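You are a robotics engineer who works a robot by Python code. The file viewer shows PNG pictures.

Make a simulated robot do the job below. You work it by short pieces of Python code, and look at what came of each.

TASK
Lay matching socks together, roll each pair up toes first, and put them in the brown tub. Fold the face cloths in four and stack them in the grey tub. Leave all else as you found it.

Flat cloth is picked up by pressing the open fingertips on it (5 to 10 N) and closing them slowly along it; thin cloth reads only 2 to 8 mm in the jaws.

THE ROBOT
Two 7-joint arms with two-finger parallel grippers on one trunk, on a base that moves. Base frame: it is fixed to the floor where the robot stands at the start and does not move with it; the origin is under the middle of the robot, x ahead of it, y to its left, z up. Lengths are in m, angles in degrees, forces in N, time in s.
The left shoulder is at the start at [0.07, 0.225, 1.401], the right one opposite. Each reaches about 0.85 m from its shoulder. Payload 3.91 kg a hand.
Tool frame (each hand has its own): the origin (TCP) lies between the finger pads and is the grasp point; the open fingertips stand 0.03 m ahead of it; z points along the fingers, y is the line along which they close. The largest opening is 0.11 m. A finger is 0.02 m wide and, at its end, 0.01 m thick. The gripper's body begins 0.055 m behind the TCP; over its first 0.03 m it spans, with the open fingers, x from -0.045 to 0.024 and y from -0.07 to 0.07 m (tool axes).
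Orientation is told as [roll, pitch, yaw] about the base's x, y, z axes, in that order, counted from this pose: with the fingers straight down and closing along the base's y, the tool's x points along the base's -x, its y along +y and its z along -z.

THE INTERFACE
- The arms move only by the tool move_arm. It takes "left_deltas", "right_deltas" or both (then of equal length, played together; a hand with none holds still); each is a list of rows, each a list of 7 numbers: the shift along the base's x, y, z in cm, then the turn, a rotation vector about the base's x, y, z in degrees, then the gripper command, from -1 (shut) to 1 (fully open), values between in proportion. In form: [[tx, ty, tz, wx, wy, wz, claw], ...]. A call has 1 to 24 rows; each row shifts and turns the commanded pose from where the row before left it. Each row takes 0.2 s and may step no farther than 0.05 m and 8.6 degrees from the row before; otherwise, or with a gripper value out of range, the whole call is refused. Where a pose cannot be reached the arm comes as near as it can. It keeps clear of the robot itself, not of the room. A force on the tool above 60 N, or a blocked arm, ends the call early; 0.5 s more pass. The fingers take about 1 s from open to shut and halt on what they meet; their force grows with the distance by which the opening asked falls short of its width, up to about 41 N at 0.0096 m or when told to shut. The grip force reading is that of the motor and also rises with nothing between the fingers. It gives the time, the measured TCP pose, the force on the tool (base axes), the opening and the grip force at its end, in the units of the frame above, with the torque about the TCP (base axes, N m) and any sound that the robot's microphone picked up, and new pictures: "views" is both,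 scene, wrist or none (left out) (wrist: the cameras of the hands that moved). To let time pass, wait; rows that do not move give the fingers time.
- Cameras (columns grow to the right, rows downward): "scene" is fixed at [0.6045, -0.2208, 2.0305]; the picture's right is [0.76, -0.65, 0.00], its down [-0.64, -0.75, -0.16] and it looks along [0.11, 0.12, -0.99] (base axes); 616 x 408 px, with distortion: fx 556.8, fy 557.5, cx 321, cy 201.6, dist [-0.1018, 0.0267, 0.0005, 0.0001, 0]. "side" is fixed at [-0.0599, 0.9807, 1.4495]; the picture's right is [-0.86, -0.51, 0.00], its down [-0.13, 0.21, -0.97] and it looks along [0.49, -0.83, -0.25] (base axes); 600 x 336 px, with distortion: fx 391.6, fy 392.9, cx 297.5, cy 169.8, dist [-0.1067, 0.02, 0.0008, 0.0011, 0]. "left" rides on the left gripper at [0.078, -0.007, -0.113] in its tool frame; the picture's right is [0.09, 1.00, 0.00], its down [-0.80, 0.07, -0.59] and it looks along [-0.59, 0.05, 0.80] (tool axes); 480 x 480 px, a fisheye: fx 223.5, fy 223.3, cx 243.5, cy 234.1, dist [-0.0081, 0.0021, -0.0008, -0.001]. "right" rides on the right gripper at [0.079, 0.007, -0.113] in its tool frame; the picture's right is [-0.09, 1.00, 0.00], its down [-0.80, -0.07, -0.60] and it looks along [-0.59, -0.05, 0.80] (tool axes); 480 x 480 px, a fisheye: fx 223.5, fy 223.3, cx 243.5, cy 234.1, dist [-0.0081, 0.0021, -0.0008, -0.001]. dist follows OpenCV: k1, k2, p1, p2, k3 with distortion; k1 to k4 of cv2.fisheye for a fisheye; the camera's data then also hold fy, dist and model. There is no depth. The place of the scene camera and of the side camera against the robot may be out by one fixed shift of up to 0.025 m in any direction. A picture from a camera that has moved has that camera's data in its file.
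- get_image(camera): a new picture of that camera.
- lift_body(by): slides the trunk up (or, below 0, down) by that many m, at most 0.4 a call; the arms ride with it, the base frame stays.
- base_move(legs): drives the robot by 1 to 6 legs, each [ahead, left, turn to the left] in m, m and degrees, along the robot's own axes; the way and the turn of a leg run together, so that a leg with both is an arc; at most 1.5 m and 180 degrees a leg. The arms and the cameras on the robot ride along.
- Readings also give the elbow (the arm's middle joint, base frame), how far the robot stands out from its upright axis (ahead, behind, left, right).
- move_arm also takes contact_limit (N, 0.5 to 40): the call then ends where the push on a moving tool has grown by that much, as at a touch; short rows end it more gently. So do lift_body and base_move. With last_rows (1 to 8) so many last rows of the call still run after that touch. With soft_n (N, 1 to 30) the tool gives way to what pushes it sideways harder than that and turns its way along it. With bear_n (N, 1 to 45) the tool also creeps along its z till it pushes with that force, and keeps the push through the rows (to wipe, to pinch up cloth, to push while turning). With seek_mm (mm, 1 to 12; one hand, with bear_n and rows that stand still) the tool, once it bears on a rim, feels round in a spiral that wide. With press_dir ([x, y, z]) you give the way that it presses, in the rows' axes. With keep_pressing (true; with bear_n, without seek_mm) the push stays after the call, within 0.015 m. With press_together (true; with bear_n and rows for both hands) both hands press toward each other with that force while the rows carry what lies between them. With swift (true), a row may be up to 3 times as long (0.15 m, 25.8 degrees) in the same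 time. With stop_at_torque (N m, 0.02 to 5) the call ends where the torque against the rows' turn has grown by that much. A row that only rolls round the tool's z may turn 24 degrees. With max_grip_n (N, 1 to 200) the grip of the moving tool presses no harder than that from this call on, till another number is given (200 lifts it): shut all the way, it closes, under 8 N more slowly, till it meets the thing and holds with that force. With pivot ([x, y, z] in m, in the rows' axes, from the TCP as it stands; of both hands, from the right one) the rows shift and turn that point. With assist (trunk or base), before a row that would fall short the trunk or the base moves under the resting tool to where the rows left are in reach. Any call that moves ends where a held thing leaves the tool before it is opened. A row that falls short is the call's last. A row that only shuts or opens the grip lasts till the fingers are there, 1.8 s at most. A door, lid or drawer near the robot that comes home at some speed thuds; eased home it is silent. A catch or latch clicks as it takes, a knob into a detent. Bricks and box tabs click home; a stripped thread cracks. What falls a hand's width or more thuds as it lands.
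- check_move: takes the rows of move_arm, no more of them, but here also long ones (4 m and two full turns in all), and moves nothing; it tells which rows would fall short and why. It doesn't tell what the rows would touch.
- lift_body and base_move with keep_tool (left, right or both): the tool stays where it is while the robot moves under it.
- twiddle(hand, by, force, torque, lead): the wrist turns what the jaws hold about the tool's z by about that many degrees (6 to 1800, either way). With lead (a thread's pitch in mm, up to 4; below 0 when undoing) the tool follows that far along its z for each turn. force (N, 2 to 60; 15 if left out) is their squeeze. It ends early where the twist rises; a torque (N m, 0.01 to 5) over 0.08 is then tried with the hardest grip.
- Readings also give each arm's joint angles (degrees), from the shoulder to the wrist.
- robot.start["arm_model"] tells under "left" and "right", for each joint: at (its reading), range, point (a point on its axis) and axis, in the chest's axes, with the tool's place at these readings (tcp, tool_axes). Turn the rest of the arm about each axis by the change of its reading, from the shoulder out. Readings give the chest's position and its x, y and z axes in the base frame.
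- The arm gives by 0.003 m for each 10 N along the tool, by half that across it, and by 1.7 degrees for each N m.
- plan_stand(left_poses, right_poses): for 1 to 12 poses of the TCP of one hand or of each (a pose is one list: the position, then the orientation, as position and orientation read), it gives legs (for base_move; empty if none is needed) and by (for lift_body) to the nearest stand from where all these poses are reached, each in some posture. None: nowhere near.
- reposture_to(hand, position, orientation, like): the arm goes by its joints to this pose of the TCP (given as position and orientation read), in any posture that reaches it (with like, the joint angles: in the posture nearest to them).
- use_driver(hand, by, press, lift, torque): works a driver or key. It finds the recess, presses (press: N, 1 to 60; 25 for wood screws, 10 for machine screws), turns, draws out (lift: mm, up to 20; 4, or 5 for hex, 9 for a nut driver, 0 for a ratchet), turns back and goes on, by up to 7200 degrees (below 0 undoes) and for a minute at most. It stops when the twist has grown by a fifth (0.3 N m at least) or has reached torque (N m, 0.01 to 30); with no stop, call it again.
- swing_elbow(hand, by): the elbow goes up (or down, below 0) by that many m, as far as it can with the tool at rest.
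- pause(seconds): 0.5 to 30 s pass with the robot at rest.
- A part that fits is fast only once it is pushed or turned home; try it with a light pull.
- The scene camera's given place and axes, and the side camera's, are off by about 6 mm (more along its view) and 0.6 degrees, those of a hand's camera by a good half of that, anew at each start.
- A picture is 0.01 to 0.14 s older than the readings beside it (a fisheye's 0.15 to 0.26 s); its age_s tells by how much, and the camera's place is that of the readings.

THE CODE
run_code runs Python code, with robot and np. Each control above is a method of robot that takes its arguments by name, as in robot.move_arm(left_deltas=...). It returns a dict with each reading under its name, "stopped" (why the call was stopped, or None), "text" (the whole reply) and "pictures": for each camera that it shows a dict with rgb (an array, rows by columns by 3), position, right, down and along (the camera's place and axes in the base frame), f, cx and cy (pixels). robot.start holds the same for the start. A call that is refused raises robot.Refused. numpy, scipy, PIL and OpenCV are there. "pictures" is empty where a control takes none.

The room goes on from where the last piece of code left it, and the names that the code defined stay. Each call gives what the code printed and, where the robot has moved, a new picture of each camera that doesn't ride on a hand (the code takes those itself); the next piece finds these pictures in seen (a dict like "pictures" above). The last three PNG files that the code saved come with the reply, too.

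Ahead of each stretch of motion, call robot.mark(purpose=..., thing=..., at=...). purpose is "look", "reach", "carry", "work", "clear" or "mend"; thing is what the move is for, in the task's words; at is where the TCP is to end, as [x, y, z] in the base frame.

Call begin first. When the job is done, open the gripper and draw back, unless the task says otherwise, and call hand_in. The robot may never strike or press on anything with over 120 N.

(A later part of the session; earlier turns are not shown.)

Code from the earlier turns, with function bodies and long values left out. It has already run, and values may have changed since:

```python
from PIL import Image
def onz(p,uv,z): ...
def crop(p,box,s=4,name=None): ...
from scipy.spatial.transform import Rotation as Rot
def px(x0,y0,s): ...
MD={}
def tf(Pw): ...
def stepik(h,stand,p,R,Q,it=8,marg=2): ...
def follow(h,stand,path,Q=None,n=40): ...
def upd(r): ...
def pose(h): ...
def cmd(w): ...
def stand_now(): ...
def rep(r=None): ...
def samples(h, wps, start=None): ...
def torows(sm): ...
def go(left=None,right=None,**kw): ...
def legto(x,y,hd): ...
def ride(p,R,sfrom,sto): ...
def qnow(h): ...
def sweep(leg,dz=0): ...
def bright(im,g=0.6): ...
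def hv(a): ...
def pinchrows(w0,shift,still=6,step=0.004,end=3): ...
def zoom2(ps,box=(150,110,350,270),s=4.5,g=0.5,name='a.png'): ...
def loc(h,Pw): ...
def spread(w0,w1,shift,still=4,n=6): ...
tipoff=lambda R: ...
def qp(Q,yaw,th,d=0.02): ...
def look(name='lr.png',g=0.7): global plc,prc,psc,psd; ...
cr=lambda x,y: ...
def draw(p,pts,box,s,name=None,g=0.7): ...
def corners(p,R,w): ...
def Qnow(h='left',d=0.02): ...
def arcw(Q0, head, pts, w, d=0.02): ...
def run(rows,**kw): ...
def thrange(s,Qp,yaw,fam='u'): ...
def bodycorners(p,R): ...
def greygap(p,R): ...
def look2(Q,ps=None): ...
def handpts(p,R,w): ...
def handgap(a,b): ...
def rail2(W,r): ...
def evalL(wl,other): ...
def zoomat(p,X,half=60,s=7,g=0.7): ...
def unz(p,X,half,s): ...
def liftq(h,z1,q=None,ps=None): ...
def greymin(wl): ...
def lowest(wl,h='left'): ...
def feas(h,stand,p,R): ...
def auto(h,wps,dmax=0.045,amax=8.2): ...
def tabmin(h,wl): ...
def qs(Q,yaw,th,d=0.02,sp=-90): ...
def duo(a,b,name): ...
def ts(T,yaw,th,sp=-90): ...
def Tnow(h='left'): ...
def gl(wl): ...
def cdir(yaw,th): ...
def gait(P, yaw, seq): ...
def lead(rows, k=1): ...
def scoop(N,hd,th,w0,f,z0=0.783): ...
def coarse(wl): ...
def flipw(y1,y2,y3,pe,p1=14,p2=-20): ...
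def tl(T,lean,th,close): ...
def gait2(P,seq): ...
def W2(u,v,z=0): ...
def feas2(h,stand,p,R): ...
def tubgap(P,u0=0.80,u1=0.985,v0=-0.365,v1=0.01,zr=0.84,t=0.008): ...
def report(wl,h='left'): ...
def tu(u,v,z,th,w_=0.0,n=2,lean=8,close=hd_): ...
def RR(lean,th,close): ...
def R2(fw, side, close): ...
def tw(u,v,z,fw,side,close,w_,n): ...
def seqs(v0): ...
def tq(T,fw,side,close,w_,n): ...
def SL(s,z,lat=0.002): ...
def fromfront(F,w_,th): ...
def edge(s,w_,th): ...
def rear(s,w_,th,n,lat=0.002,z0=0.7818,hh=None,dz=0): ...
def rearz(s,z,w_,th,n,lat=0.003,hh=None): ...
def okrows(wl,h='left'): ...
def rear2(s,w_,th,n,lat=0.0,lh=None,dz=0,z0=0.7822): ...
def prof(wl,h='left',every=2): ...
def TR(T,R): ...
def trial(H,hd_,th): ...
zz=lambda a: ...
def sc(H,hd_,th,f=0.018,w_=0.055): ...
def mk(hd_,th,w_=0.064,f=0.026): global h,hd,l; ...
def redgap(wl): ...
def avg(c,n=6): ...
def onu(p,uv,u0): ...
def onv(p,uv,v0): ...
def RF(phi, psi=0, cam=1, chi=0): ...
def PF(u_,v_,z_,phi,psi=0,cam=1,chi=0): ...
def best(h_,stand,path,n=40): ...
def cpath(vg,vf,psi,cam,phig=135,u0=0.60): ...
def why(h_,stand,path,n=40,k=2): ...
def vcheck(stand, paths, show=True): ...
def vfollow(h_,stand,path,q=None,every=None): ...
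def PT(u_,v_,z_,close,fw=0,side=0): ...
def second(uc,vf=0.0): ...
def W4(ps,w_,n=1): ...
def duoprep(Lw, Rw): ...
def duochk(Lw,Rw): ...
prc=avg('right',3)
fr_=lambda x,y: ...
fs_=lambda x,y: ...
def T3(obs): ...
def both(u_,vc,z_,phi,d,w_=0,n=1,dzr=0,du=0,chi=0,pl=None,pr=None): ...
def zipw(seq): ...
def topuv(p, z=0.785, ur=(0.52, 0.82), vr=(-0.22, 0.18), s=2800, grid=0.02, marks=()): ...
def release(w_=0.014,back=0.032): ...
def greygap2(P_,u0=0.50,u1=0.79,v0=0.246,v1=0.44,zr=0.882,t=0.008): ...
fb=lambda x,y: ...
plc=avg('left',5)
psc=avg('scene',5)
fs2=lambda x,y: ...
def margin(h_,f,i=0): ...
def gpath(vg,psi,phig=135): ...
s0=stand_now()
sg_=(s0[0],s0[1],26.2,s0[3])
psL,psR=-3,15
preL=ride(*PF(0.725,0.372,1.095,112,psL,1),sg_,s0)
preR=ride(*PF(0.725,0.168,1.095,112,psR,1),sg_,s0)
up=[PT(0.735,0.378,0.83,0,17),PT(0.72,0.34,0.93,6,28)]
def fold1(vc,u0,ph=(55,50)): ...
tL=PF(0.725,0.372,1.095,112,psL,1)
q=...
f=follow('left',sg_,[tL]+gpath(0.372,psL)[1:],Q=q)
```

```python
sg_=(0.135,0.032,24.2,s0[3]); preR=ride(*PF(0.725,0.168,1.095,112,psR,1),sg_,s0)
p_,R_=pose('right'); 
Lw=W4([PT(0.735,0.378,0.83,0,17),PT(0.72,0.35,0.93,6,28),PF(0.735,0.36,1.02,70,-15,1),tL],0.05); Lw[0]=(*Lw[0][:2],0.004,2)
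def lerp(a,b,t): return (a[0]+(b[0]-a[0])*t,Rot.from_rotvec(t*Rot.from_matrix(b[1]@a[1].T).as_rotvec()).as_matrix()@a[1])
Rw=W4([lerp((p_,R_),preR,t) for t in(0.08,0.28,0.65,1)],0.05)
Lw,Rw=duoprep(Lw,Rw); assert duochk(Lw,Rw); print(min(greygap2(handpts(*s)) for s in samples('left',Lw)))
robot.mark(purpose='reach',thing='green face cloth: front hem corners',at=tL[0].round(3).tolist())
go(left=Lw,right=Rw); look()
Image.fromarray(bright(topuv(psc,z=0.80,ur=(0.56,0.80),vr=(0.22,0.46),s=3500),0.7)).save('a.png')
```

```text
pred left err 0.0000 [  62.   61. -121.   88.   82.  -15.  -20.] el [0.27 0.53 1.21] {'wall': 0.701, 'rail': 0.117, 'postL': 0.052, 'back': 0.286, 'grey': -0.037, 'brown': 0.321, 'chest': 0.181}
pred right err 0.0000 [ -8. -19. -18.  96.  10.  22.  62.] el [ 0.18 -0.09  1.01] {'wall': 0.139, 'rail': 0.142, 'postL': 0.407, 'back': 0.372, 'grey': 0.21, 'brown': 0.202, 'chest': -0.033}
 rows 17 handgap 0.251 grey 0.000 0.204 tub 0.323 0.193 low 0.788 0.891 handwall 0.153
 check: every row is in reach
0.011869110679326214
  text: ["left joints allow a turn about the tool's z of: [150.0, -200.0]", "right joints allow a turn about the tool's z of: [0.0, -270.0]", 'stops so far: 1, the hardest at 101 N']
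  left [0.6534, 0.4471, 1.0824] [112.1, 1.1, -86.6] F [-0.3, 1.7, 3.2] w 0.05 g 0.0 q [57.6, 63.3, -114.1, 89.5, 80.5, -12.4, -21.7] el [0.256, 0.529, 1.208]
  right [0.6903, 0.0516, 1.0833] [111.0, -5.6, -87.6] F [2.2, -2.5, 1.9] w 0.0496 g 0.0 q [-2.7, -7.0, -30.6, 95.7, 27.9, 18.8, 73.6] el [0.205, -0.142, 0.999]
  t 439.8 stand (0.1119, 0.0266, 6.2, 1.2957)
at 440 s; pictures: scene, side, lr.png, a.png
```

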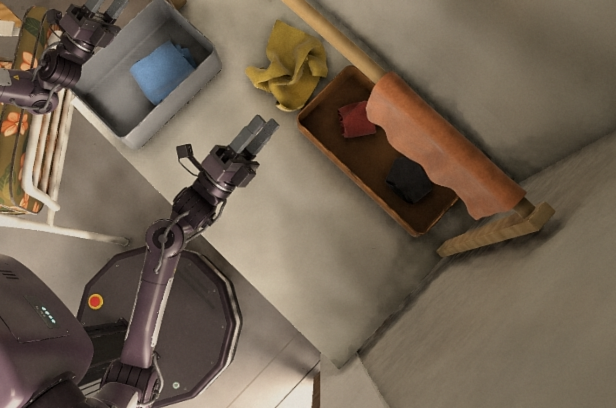

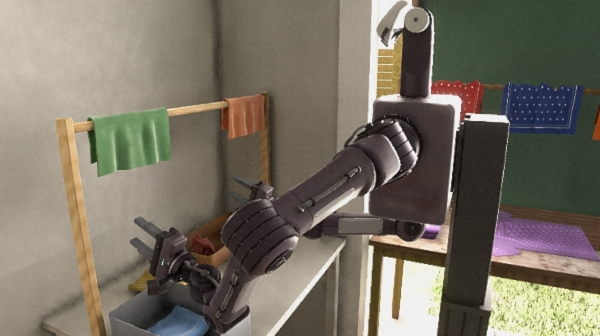

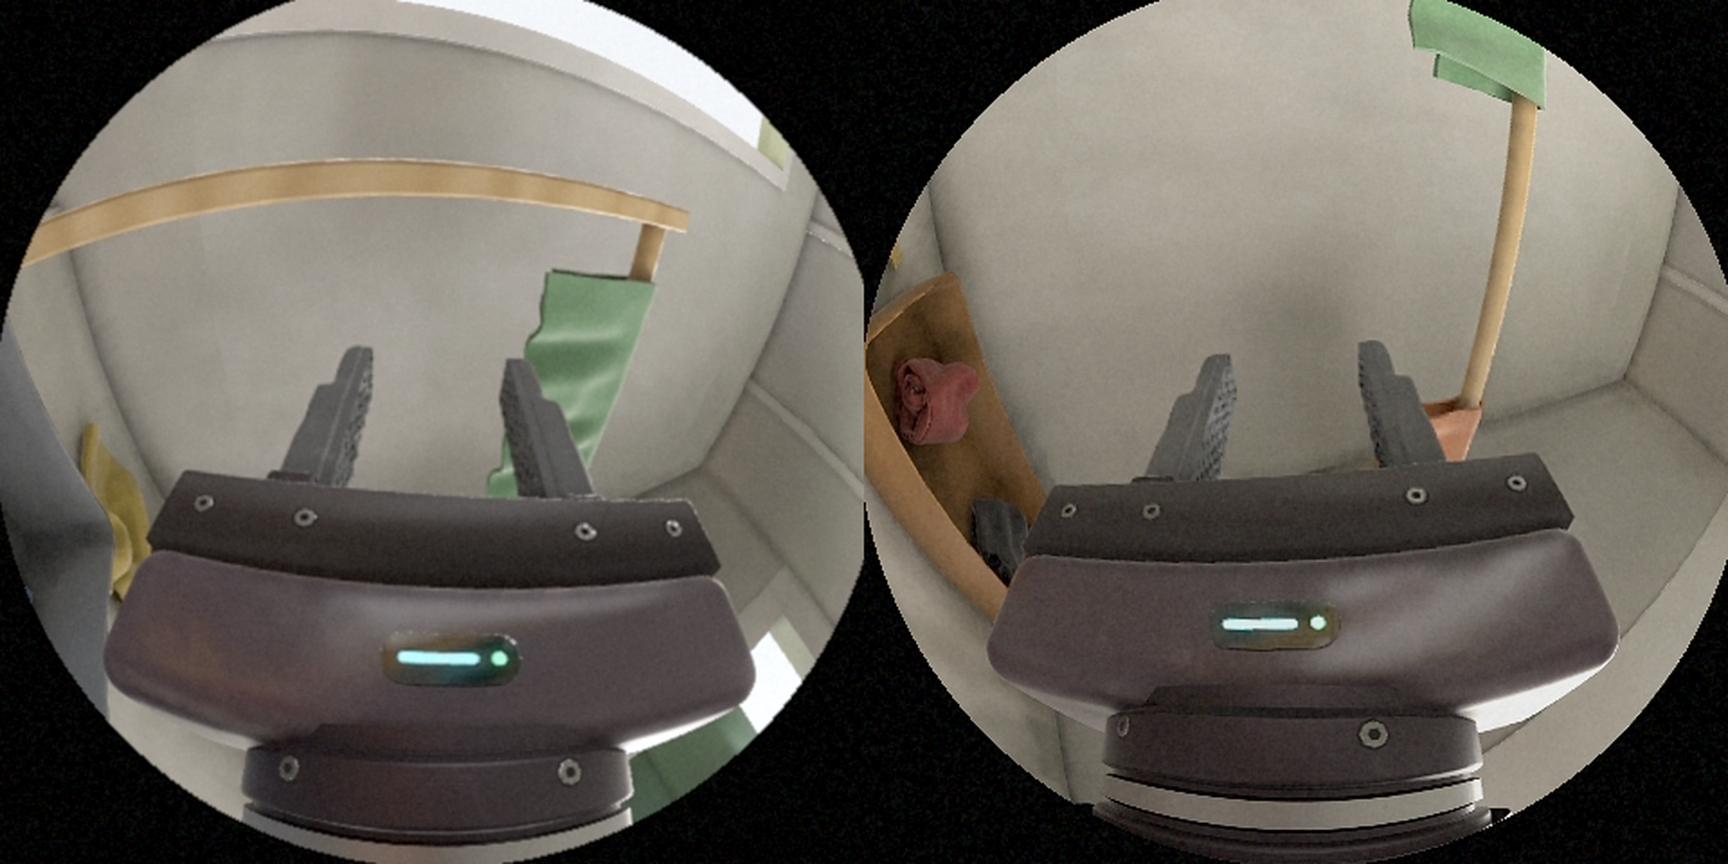

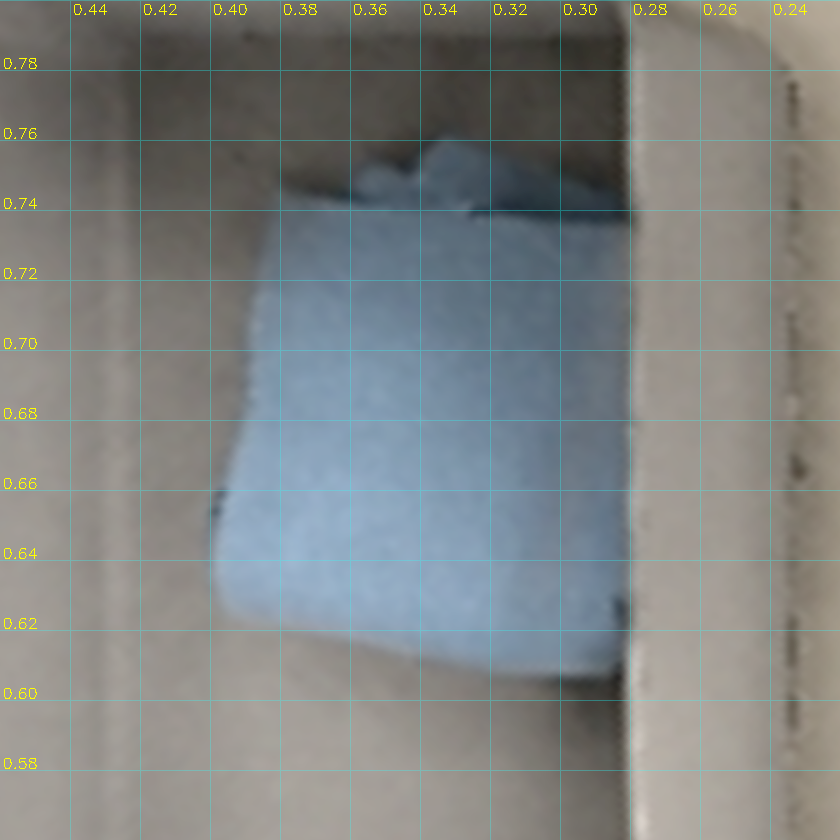

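```python
psd=avg('side',6); psc=avg('scene',6)
a=bright(np.asarray(crop(psd,(140,285,230,336),14)),0.7); Image.fromarray(a).save('b.png')
Image.fromarray(bright(np.asarray(crop(psc,(115,25,215,115),10)),0.55)).save('a.png')
```

```text
at 440 s; pictures: b.png, a.png
```

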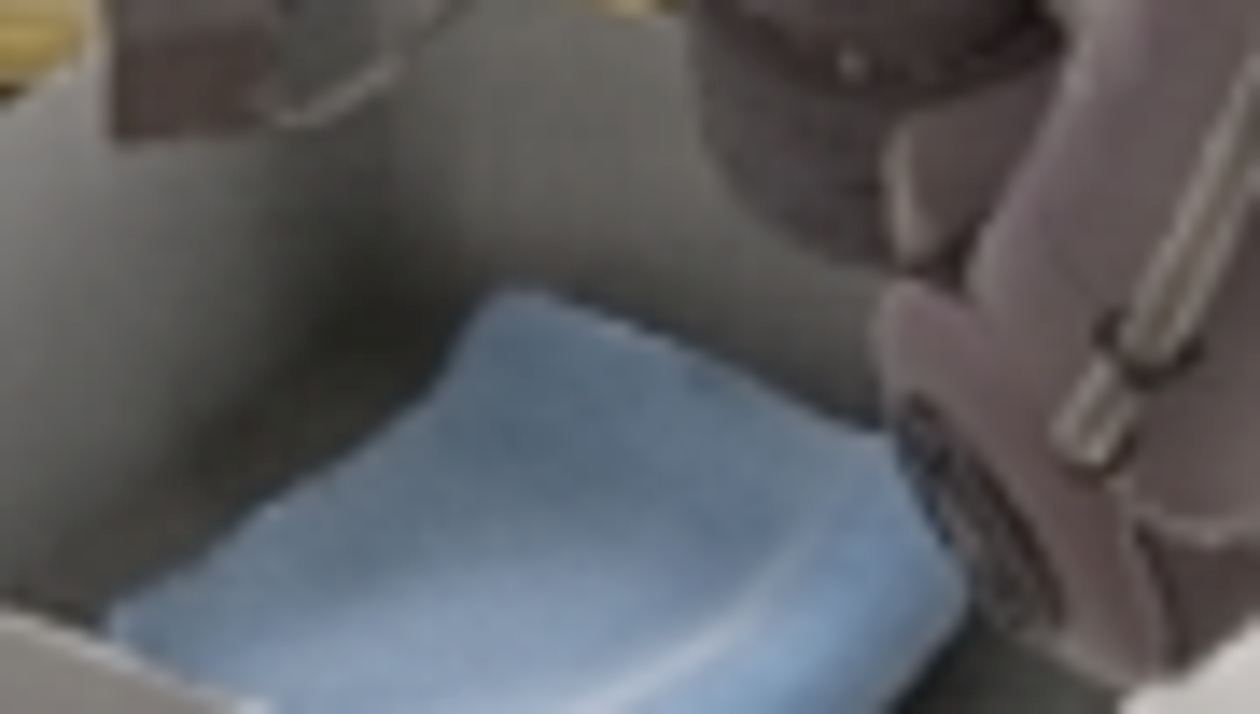

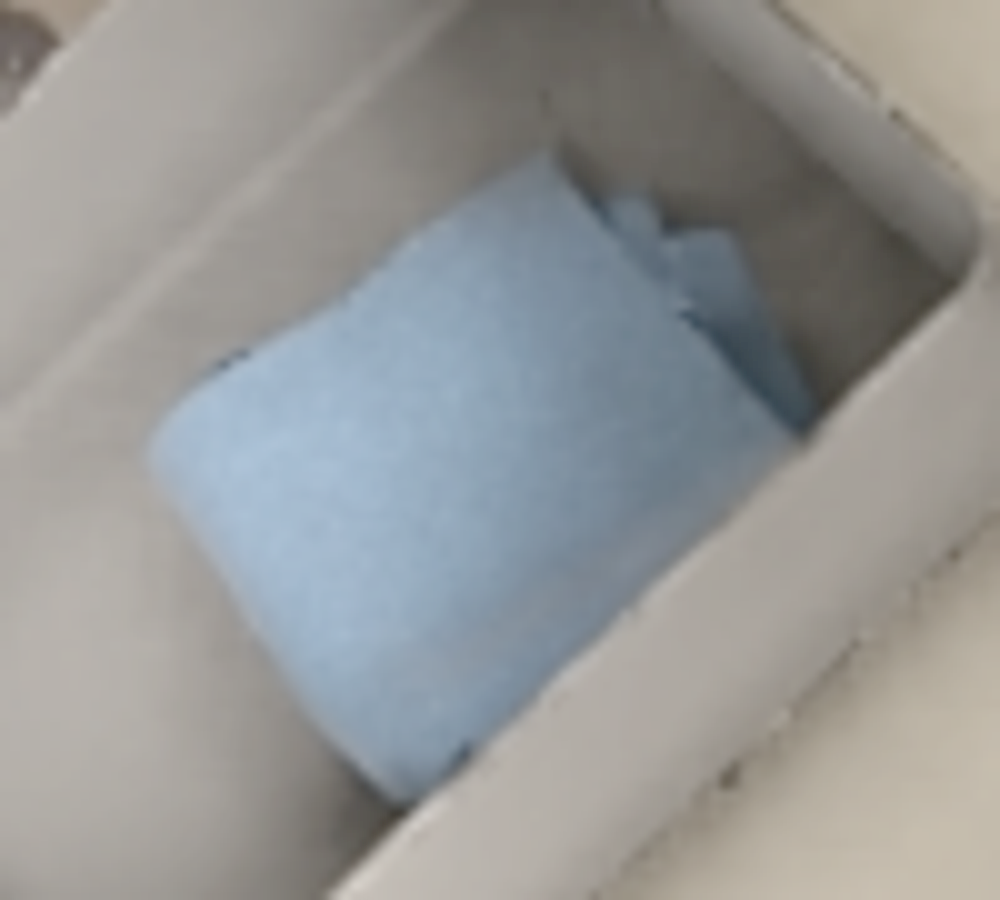

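```python
fd=px(140,285,14); print(onu(psd,fd(520,290),0.735).round(3), onu(psd,fd(110,615),0.745).round(3), onu(psd,fd(870,440),0.63).round(3))
fs2=px(115,25,10); print(T3([(psd,fd(110,615)),(psc,fs2(548,150))]))
```

```text
[0.735 0.255 0.815] [0.745 0.36  0.804] [0.63  0.276 0.826]
(array([0.7399, 0.3696, 0.8138]), [array([-1.8, -0.5]), array([-0.2,  2. ])])
at 440 s; pictures: none, as the robot has not moved
```

```python
leg=legto(*sg_[:3]); print(leg)
robot.mark(purpose='reach',thing='green face cloth: front hem corners',at=PF(0.725,0.168,1.095,112,psR,1)[0].round(3).tolist())
r=upd(robot.base_move(legs=[leg],keep_tool='left')); rep(r); plc1=plc; look(); print(tf(Tnow('left')),tf(Tnow('right')))
```

```text
[0.02380547798772021, -0.0008489678923571229, 18.0]
  text: ['stops so far: 1, the hardest at 101 N']
  left [0.6524, 0.4491, 1.0821] [112.0, 0.8, -86.4] F [-0.2, 1.9, 1.9] w 0.05 g 0.0 q [61.4, 42.8, -112.0, 82.2, 70.2, -9.0, -21.6] el [0.215, 0.523, 1.178]
  right [0.6773, 0.2356, 1.0835] [111.0, -5.6, -69.5] F [3.4, -1.7, 2.1] w 0.0496 g 0.1 q [-1.7, -5.4, -32.5, 95.5, 30.7, 18.1, 75.2] el [0.285, -0.105, 0.998]
  t 443.5 stand (0.1384, 0.0322, 23.9, 1.2961)
[0.7249 0.3746 1.0933] [0.7257 0.169  1.0942]
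at 444 s; pictures: scene, side, lr.png
```

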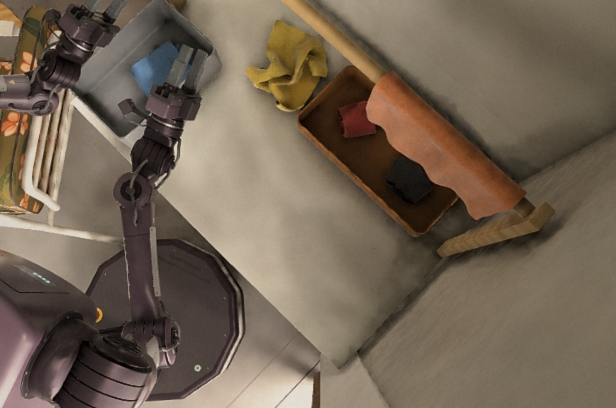

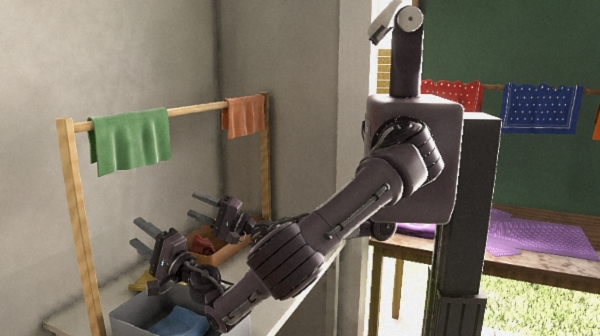

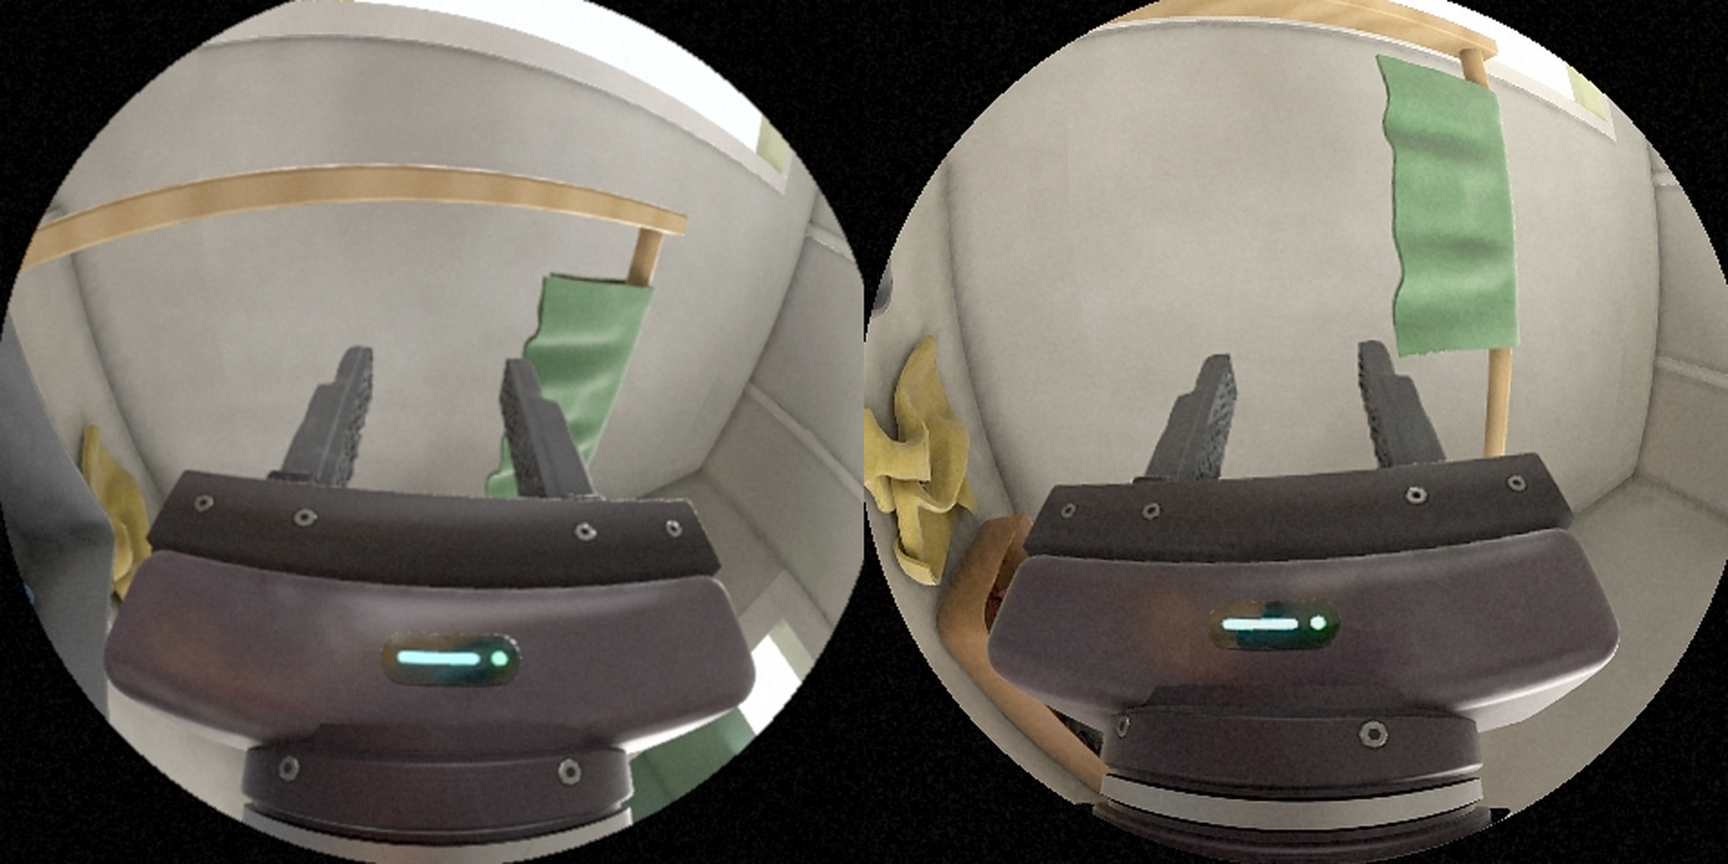

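```python
fL=px(0,0,1.8); fR=px(-480,0,1.8); f7=px(50,80,7)
print('L',T3([(plc,fL(544,278)),(prc,fR(1378,55))]), T3([(plc,fL(544,278)),(prc,fR(1378,55)),(psd,f7(338,678))]))
print('R',T3([(prc,fR(1400,356)),(psd,f7(846,556))]))
for uv in [(542,295),(540,315),(538,330)]: print(tf(onz(plc,fL(*uv),1.212)).round(3))
for uv in [(1397,335),(1394,315),(1396,298)]: print(tf(onz(prc,fR(*uv),1.2015)).round(3))
```

```text
L (array([0.8166, 0.3802, 1.2122]), [array([0.7, 0.1]), array([-0.7,  0.1])]) (array([0.8174, 0.3813, 1.2119]), [array([ 0.3, -0.9]), array([-1.3, -0.2]), array([ 0.8, -0.6])])
R (array([0.8091, 0.1452, 1.2022]), [array([-0.1, -0.1]), array([ 0.1, -0.1])])
[[0.816 0.368 1.212]]
[[0.813 0.353 1.212]]
[[0.811 0.341 1.212]]
[[0.811 0.16  1.202]]
[[0.813 0.174 1.202]]
[[0.81  0.186 1.202]]
at 444 s; pictures: none, as the robot has not moved
```

```python
Lw=W4([PF(0.768,0.36,1.17,135,psL,1),PF(0.82,0.357,1.236,135,psL,1)],0.05,3); Rw=W4([PF(0.766,0.162,1.162,135,psR,1),PF(0.818,0.168,1.228,135,psR,1)],0.05,3)
Lw,Rw=duoprep(Lw,Rw); assert duochk(Lw,Rw)
robot.mark(purpose='reach',thing='green face cloth: front hem corners',at=Lw[-1][0].round(3).tolist())
go(left=Lw,right=Rw); print(tf(Tnow('left')),tf(Tnow('right')))
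eL=np.linalg.norm(pose('left')[0]-Lw[-1][0]); eR=np.linalg.norm(pose('right')[0]-Rw[-1][0]); assert max(eL,eR)<0.004
rows=[[0,0,0,0,0,0,cmd(0.022)],[0,0,0,0,0,0,-1.]]
run({'left':rows,'right':rows}); look()
```

```text
pred left err 0.0000 [ 63.  18. -97.  45.  73.   2. -11.] el [0.32 0.44 1.16] {'wall': 0.713, 'rail': -0.015, 'postL': 0.047, 'back': 0.26, 'grey': 0.03, 'brown': 0.374, 'chest': 0.13}
pred right err 0.0000 [ 23.  -3. -26.  79.  25.  30.  79.] el [ 0.4  -0.07  1.03] {'wall': 0.239, 'rail': -0.014, 'postL': 0.223, 'back': 0.257, 'grey': 0.13, 'brown': 0.212, 'chest': 0.009}
 rows 6 handgap 0.090 grey 0.090 0.121 tub 0.370 0.211 low 0.972 0.976 handwall 0.508
 check: every row is in reach
  text: ["left joints allow a turn about the tool's z of: [170.0, -280.0]", "right joints allow a turn about the tool's z of: [30.0, -290.0]", 'stops so far: 1, the hardest at 101 N']
  left [0.7548, 0.4423, 1.214] [134.9, 1.9, -86.1] F [-0.5, 1.8, 2.2] w 0.05 g 0.0 q [57.3, 20.1, -81.0, 52.2, 66.0, 13.1, -20.6] el [0.298, 0.444, 1.143]
  right [0.7755, 0.2449, 1.2078] [134.1, -10.5, -72.9] F [4.0, -0.5, 1.5] w 0.0496 g 0.1 q [21.9, -2.7, -26.0, 80.6, 24.5, 30.0, 78.0] el [0.401, -0.07, 1.025]
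  t 445.9 stand (0.1383, 0.0322, 23.9, 1.2961)
[0.8194 0.3566 1.2352] [0.8178 0.1675 1.2283]
  text: ["left joints allow a turn about the tool's z of: [170.0, -280.0]", "right joints allow a turn about the tool's z of: [30.0, -290.0]", 'stops so far: 1, the hardest at 101 N']
  left [0.7537, 0.4427, 1.2151] [135.1, 2.2, -86.1] F [-1.0, 1.7, 1.4] w 0.0031 g 41.0 q [57.3, 20.3, -81.1, 52.4, 66.1, 13.2, -20.7] el [0.297, 0.445, 1.143]
  right [0.7745, 0.2454, 1.208] [133.9, -10.6, -72.9] F [4.6, -0.9, 1.9] w 0.0044 g 4.5 q [21.8, -2.7, -26.2, 81.0, 24.5, 29.6, 77.8] el [0.4, -0.071, 1.025]
  t 452.6 stand (0.1383, 0.0322, 23.9, 1.2961)
at 453 s; pictures: scene, side, lr.png
```

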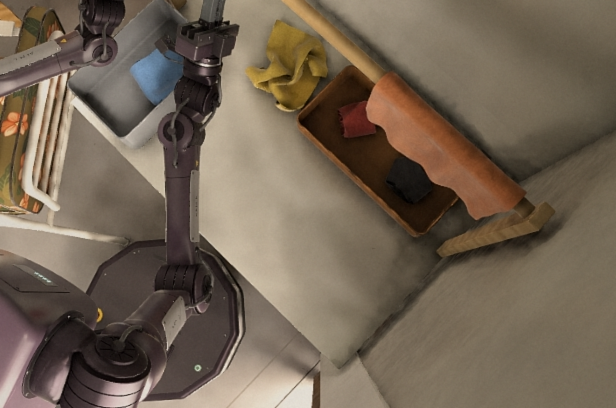

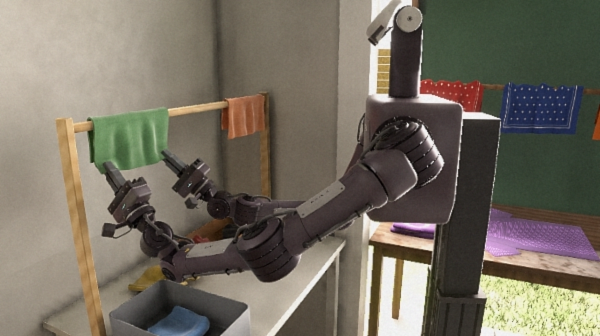

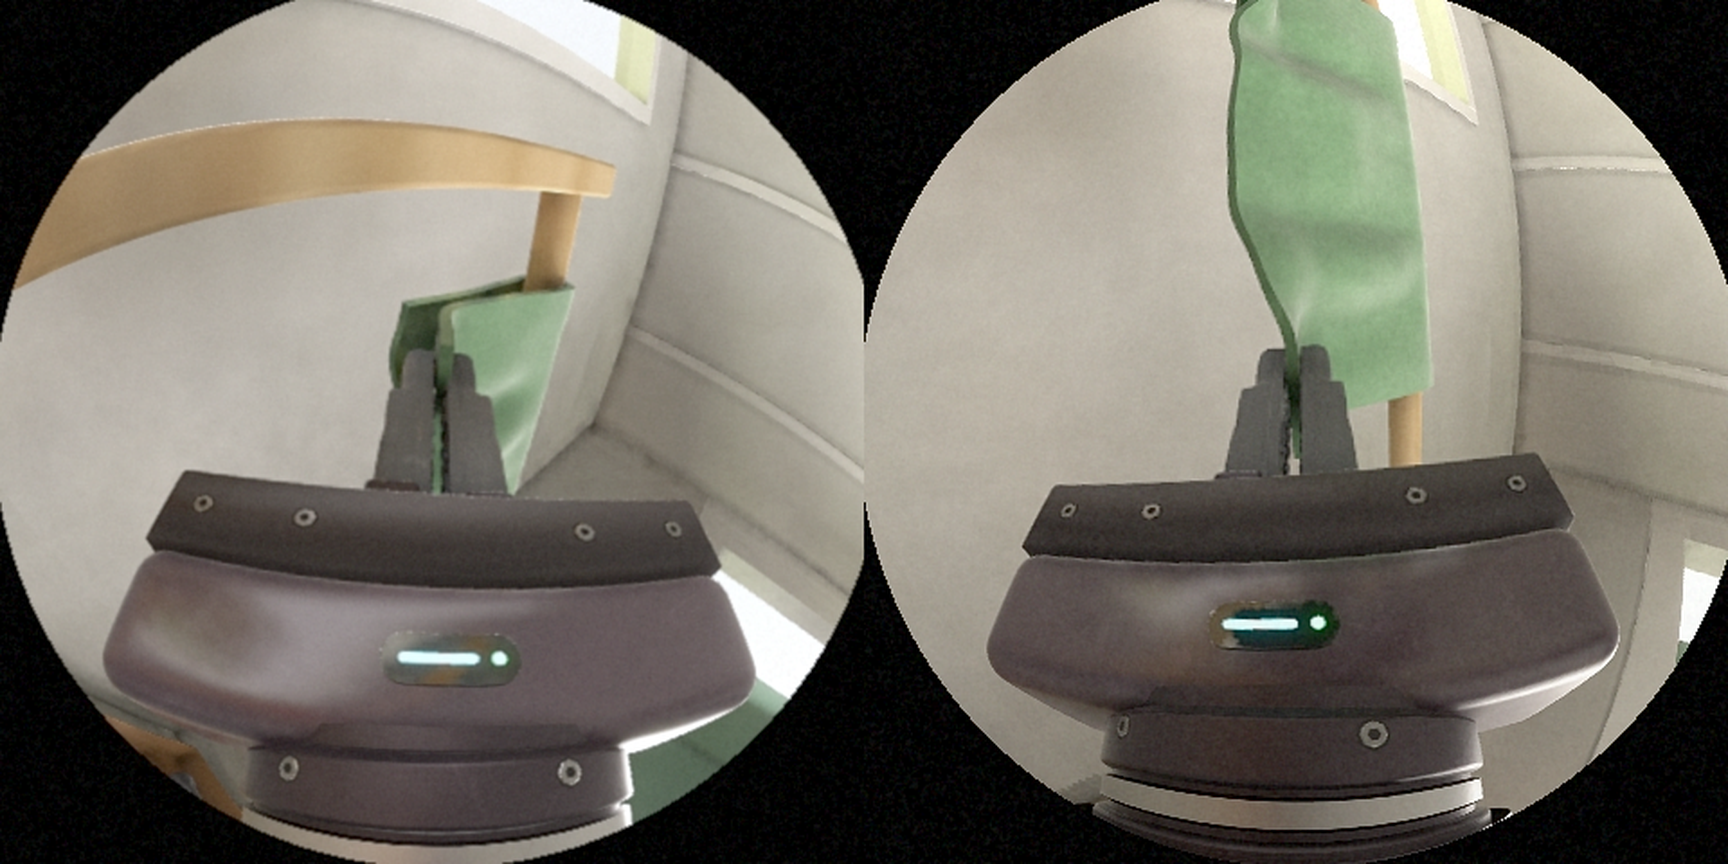

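```python
seq=[both(0.788,0.262,1.218,124,0.0955,n=2,dzr=-0.005),both(0.74,0.258,1.19,103,0.098,n=3,dzr=-0.002),both(0.695,0.25,1.165,86,0.102,n=3)]
Lw,Rw=zipw(seq); assert duochk(Lw,Rw)
robot.mark(purpose='carry',thing='green face cloth off the rail to the table',at=Lw[-1][0].round(3).tolist())
go(left=Lw,right=Rw); look()
print(tf(Tnow('left')),tf(Tnow('right')))
s0=stand_now()
for st in [(0.112,0.027,6.2,s0[3]),(0.12,0.027,4,s0[3])]:
    print(st,[tf((lambda p_,R_:p_+0.03*R_[:,2])(*ride(*pose(h_),s0,st))).round(3) for h_ in('left','right')])
    a,b=fold1(-0.015,0.61); vcheck(st,{'left':a,'right':b}); vfollow('left',st,a); f=vfollow('right',st,b); print(margin('right',f)); sweep(legto(*st[:3]))
```

```text
pred left err 0.0000 [ 65.  67. -87. 119.  18. -28. -18.] el [0.11 0.56 1.24] {'wall': 0.715, 'rail': -0.013, 'postL': 0.047, 'back': 0.261, 'grey': 0.101, 'brown': 0.384, 'chest': 0.127}
pred right err 0.0000 [ -5. -16. -38. 121.  44. -22.  54.] el [ 0.25 -0.06  1.01] {'wall': 0.241, 'rail': -0.013, 'postL': 0.224, 'back': 0.258, 'grey': 0.187, 'brown': 0.238, 'chest': -0.029}
 rows 8 handgap 0.091 grey 0.169 0.197 tub 0.397 0.254 low 1.051 1.049 handwall 0.494
 check: every row is in reach
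  text: ["left joints allow a turn about the tool's z of: [160.0, -200.0]", "right joints allow a turn about the tool's z of: [0.0, -240.0]", 'stops so far: 1, the hardest at 101 N']
  left [0.6224, 0.4233, 1.1677] [86.0, -0.3, -86.7] F [0.7, -0.6, 2.5] w 0.0031 g 41.0 q [66.3, 67.1, -87.7, 119.6, 18.4, -29.3, -17.7] el [0.113, 0.563, 1.242]
  right [0.647, 0.2116, 1.1675] [86.3, 1.0, -68.7] F [2.4, -0.2, 1.2] w 0.0044 g 3.9 q [2.5, -6.9, -43.2, 120.8, 53.4, -25.7, 59.6] el [0.2979, -0.087, 1.001]
  t 455.4 stand (0.1383, 0.0322, 23.9, 1.2958)
[0.6944 0.3521 1.1656] [0.695  0.1483 1.1656]
(0.112, 0.027, 6.2, 1.2958) [array([0.743, 0.166, 1.166]), array([ 0.682, -0.029,  1.166])]
   check: every row is in reach
   left err 0.000 [35, 38, -96, 103, 40, -57, -31] {'wall': 0.49, 'chest': 0.12, 'grey': 0.04, 'rail': 0.08}
   right err 0.000 [-23, 1, -2, 108, -15, -32, 100] {'wall': 0.18, 'chest': 0.0, 'grey': 0.3, 'rail': 0.14}
9(j4)
end [0.112 0.027 6.2   1.296] {'lwall': 0.593, 'lrail': 0.077, 'lpostL': 0.16, 'lback': 0.351, 'lgrey': 0.215, 'lbrown': 0.341, 'rwall': 0.247, 'rrail': 0.125, 'rpostL': 0.323, 'rback': 0.399, 'rgrey': 0.251, 'rbrown': 0.323} base centre to chair foot, wall end, legs [0.35 0.53 0.56 0.53]
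(0.12, 0.027, 4, 1.2958) [array([0.757, 0.141, 1.166]), array([ 0.688, -0.051,  1.166])]
   check: every row is in reach
   left err 0.000 [28, 39, -90, 105, 46, -55, -39] {'wall': 0.49, 'chest': 0.11, 'grey': 0.04, 'rail': 0.06}
   right err 0.000 [-23, 1, -4, 108, -15, -32, 99] {'wall': 0.18, 'chest': 0.0, 'grey': 0.3, 'rail': 0.13}
9(j4)
end [0.12  0.027 4.    1.296] {'lwall': 0.572, 'lrail': 0.064, 'lpostL': 0.16, 'lback': 0.337, 'lgrey': 0.215, 'lbrown': 0.325, 'rwall': 0.246, 'rrail': 0.122, 'rpostL': 0.324, 'rback': 0.396, 'rgrey': 0.251, 'rbrown': 0.32} base centre to chair foot, wall end, legs [0.35 0.53 0.56 0.53]
at 459 s; pictures: scene, side, lr.png
```

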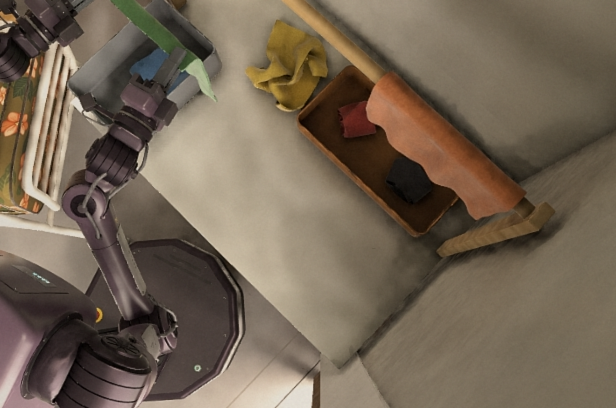

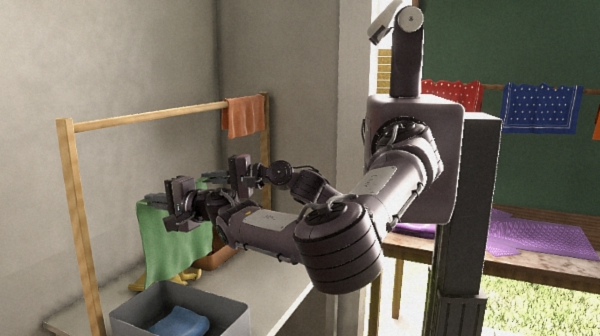

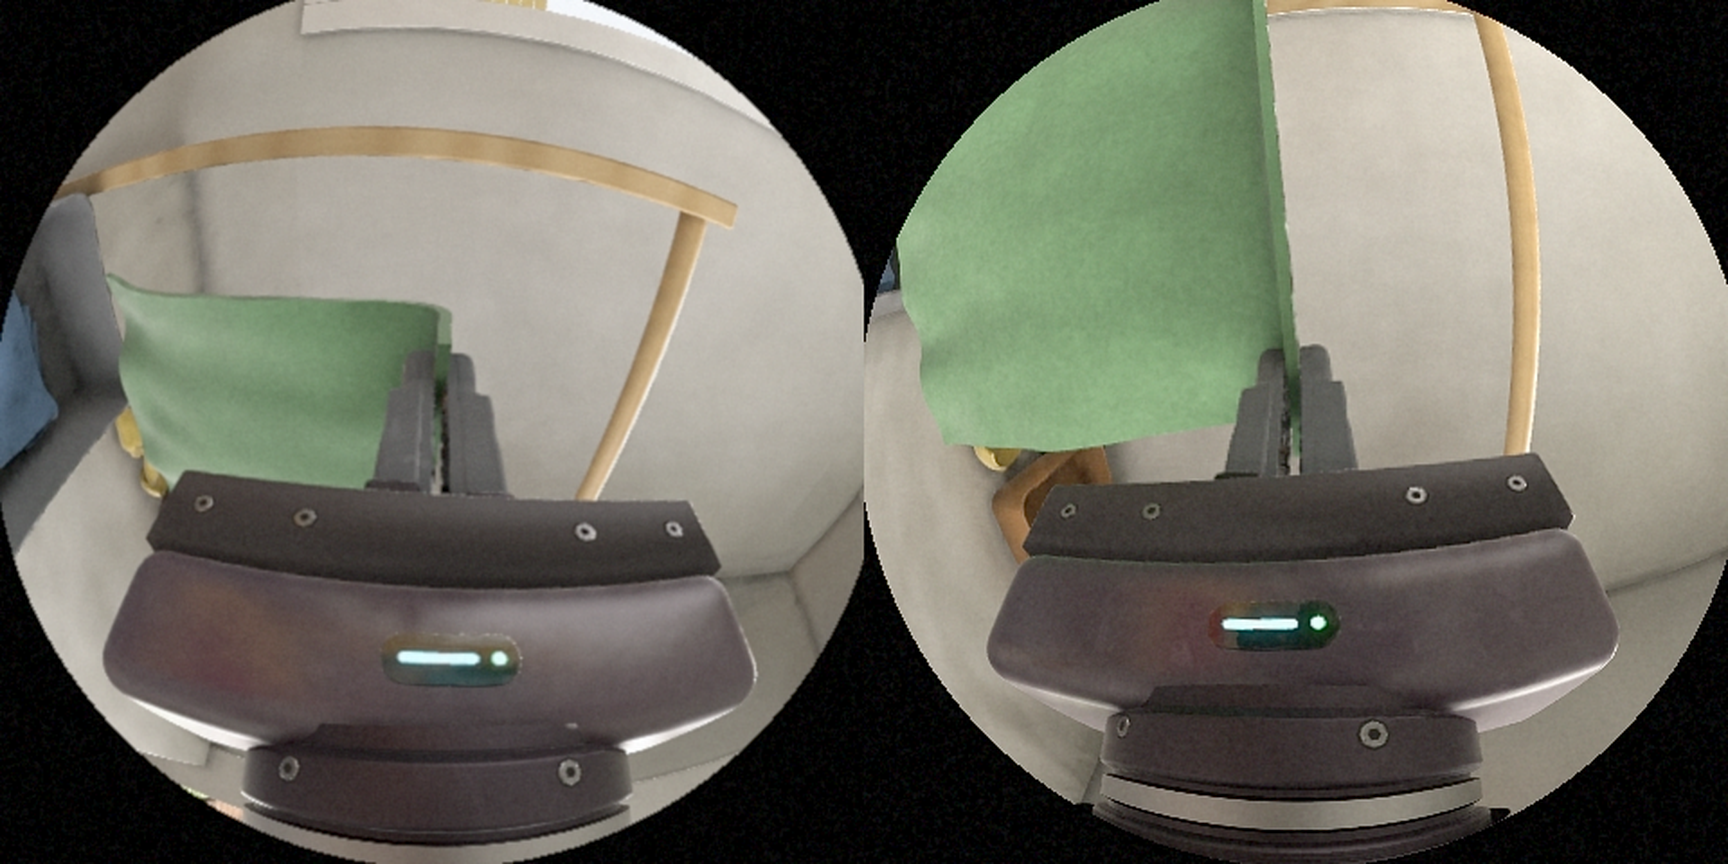

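```python
robot.mark(purpose='carry',thing='green face cloth to the free middle of the table',at=PF(0.61,0.085,1.03,55,psL,1)[0].round(3).tolist())
r=upd(robot.base_move(legs=[legto(0.114,0.028,6.2)])); rep(r)
vc=-0.012; d=0.1025
seq=[both(0.67,0.02,1.105,70,d,n=3,chi=-7),both(0.61,vc,1.045,55,d,n=3),both(0.608,vc,1.02,54,d,n=1),both(0.655,vc,0.985,53,d,n=2),both(0.71,vc,0.94,52,d,n=2),both(0.745,vc,0.905,50,d,n=2)]
Lw,Rw=zipw(seq); assert duochk(Lw,Rw)
sl,sr=samples('left',Lw),samples('right',Rw); print('span',np.round([np.linalg.norm(a[0]+0.02*a[1][:,2]-b[0]-0.02*b[1][:,2]) for a,b in zip(sl,sr)],4))
robot.mark(purpose='work',thing='green face cloth: lay its lower half on the table',at=Lw[-1][0].round(3).tolist())
go(left=Lw,right=Rw); look()
print(tf(Tnow('left')),tf(Tnow('right')))
Image.fromarray(bright(np.hstack([topuv(psc,s=2200),topuv(prc,s=2200)]),0.8)).save('a.png')
```

```text
text: ['stops so far: 1, the hardest at 101 N']
  left [0.6929, 0.2548, 1.1677] [86.0, -0.3, -104.2] F [0.3, -0.4, 3.5] w 0.0031 g 41.0 q [66.3, 67.1, -87.7, 119.5, 18.4, -29.3, -17.8] el [0.25, 0.542, 1.242]
  right [0.652, 0.0456, 1.1675] [86.2, 0.9, -86.7] F [2.2, -0.1, 0.3] w 0.0044 g 4.6 q [2.5, -7.3, -43.4, 120.6, 54.0, -25.4, 59.1] el [0.229, -0.132, 1.001]
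  t 461.9 stand (0.112, 0.0295, 6.8, 1.2958)
pred left err 0.0000 [ 53.  33. -82.  92. -14. -55.   5.] el [0.35 0.43 1.14] {'wall': 0.489, 'rail': 0.075, 'postL': 0.197, 'back': 0.338, 'grey': 0.106, 'brown': 0.126, 'chest': 0.131}
pred right err 0.0000 [  4.  -9.   6.  96. -20. -50.  95.] el [ 0.24 -0.14  1.  ] {'wall': 0.201, 'rail': 0.138, 'postL': 0.433, 'back': 0.337, 'grey': 0.316, 'brown': 0.103, 'chest': -0.03}
 rows 13 handgap 0.103 grey 0.096 0.312 tub 0.110 0.081 low 0.895 0.894 handwall 0.231
 check: every row is in reach
span [0.2071 0.2066 0.207  0.2081 0.2078 0.2078 0.2081 0.2081 0.2081 0.2081 0.2081 0.2081 0.2081 0.2081]
  text: ["left joints allow a turn about the tool's z of: [250.0, -200.0]", "right joints allow a turn about the tool's z of: [20.0, -360.0]", 'stops so far: 1, the hardest at 101 N']
  left [0.71, 0.1682, 0.9236] [50.2, -1.9, -86.1] F [-0.4, -1.1, 3.2] w 0.0031 g 40.8 q [52.2, 34.0, -81.1, 93.0, -12.9, -55.7, 3.4] el [0.346, 0.434, 1.139]
  right [0.7337, -0.044, 0.9221] [51.1, 9.4, -72.1] F [0.7, 0.5, -0.8] w 0.0044 g 4.3 q [4.1, 0.4, -1.3, 96.2, -21.1, -47.7, 107.3] el [0.249, -0.183, 0.998]
  t 467.1 stand (0.112, 0.0295, 6.8, 1.2957)
[0.747  0.089  0.9044] [ 0.7469 -0.1152  0.9035]
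at 467 s; pictures: scene, side, lr.png, a.png
```

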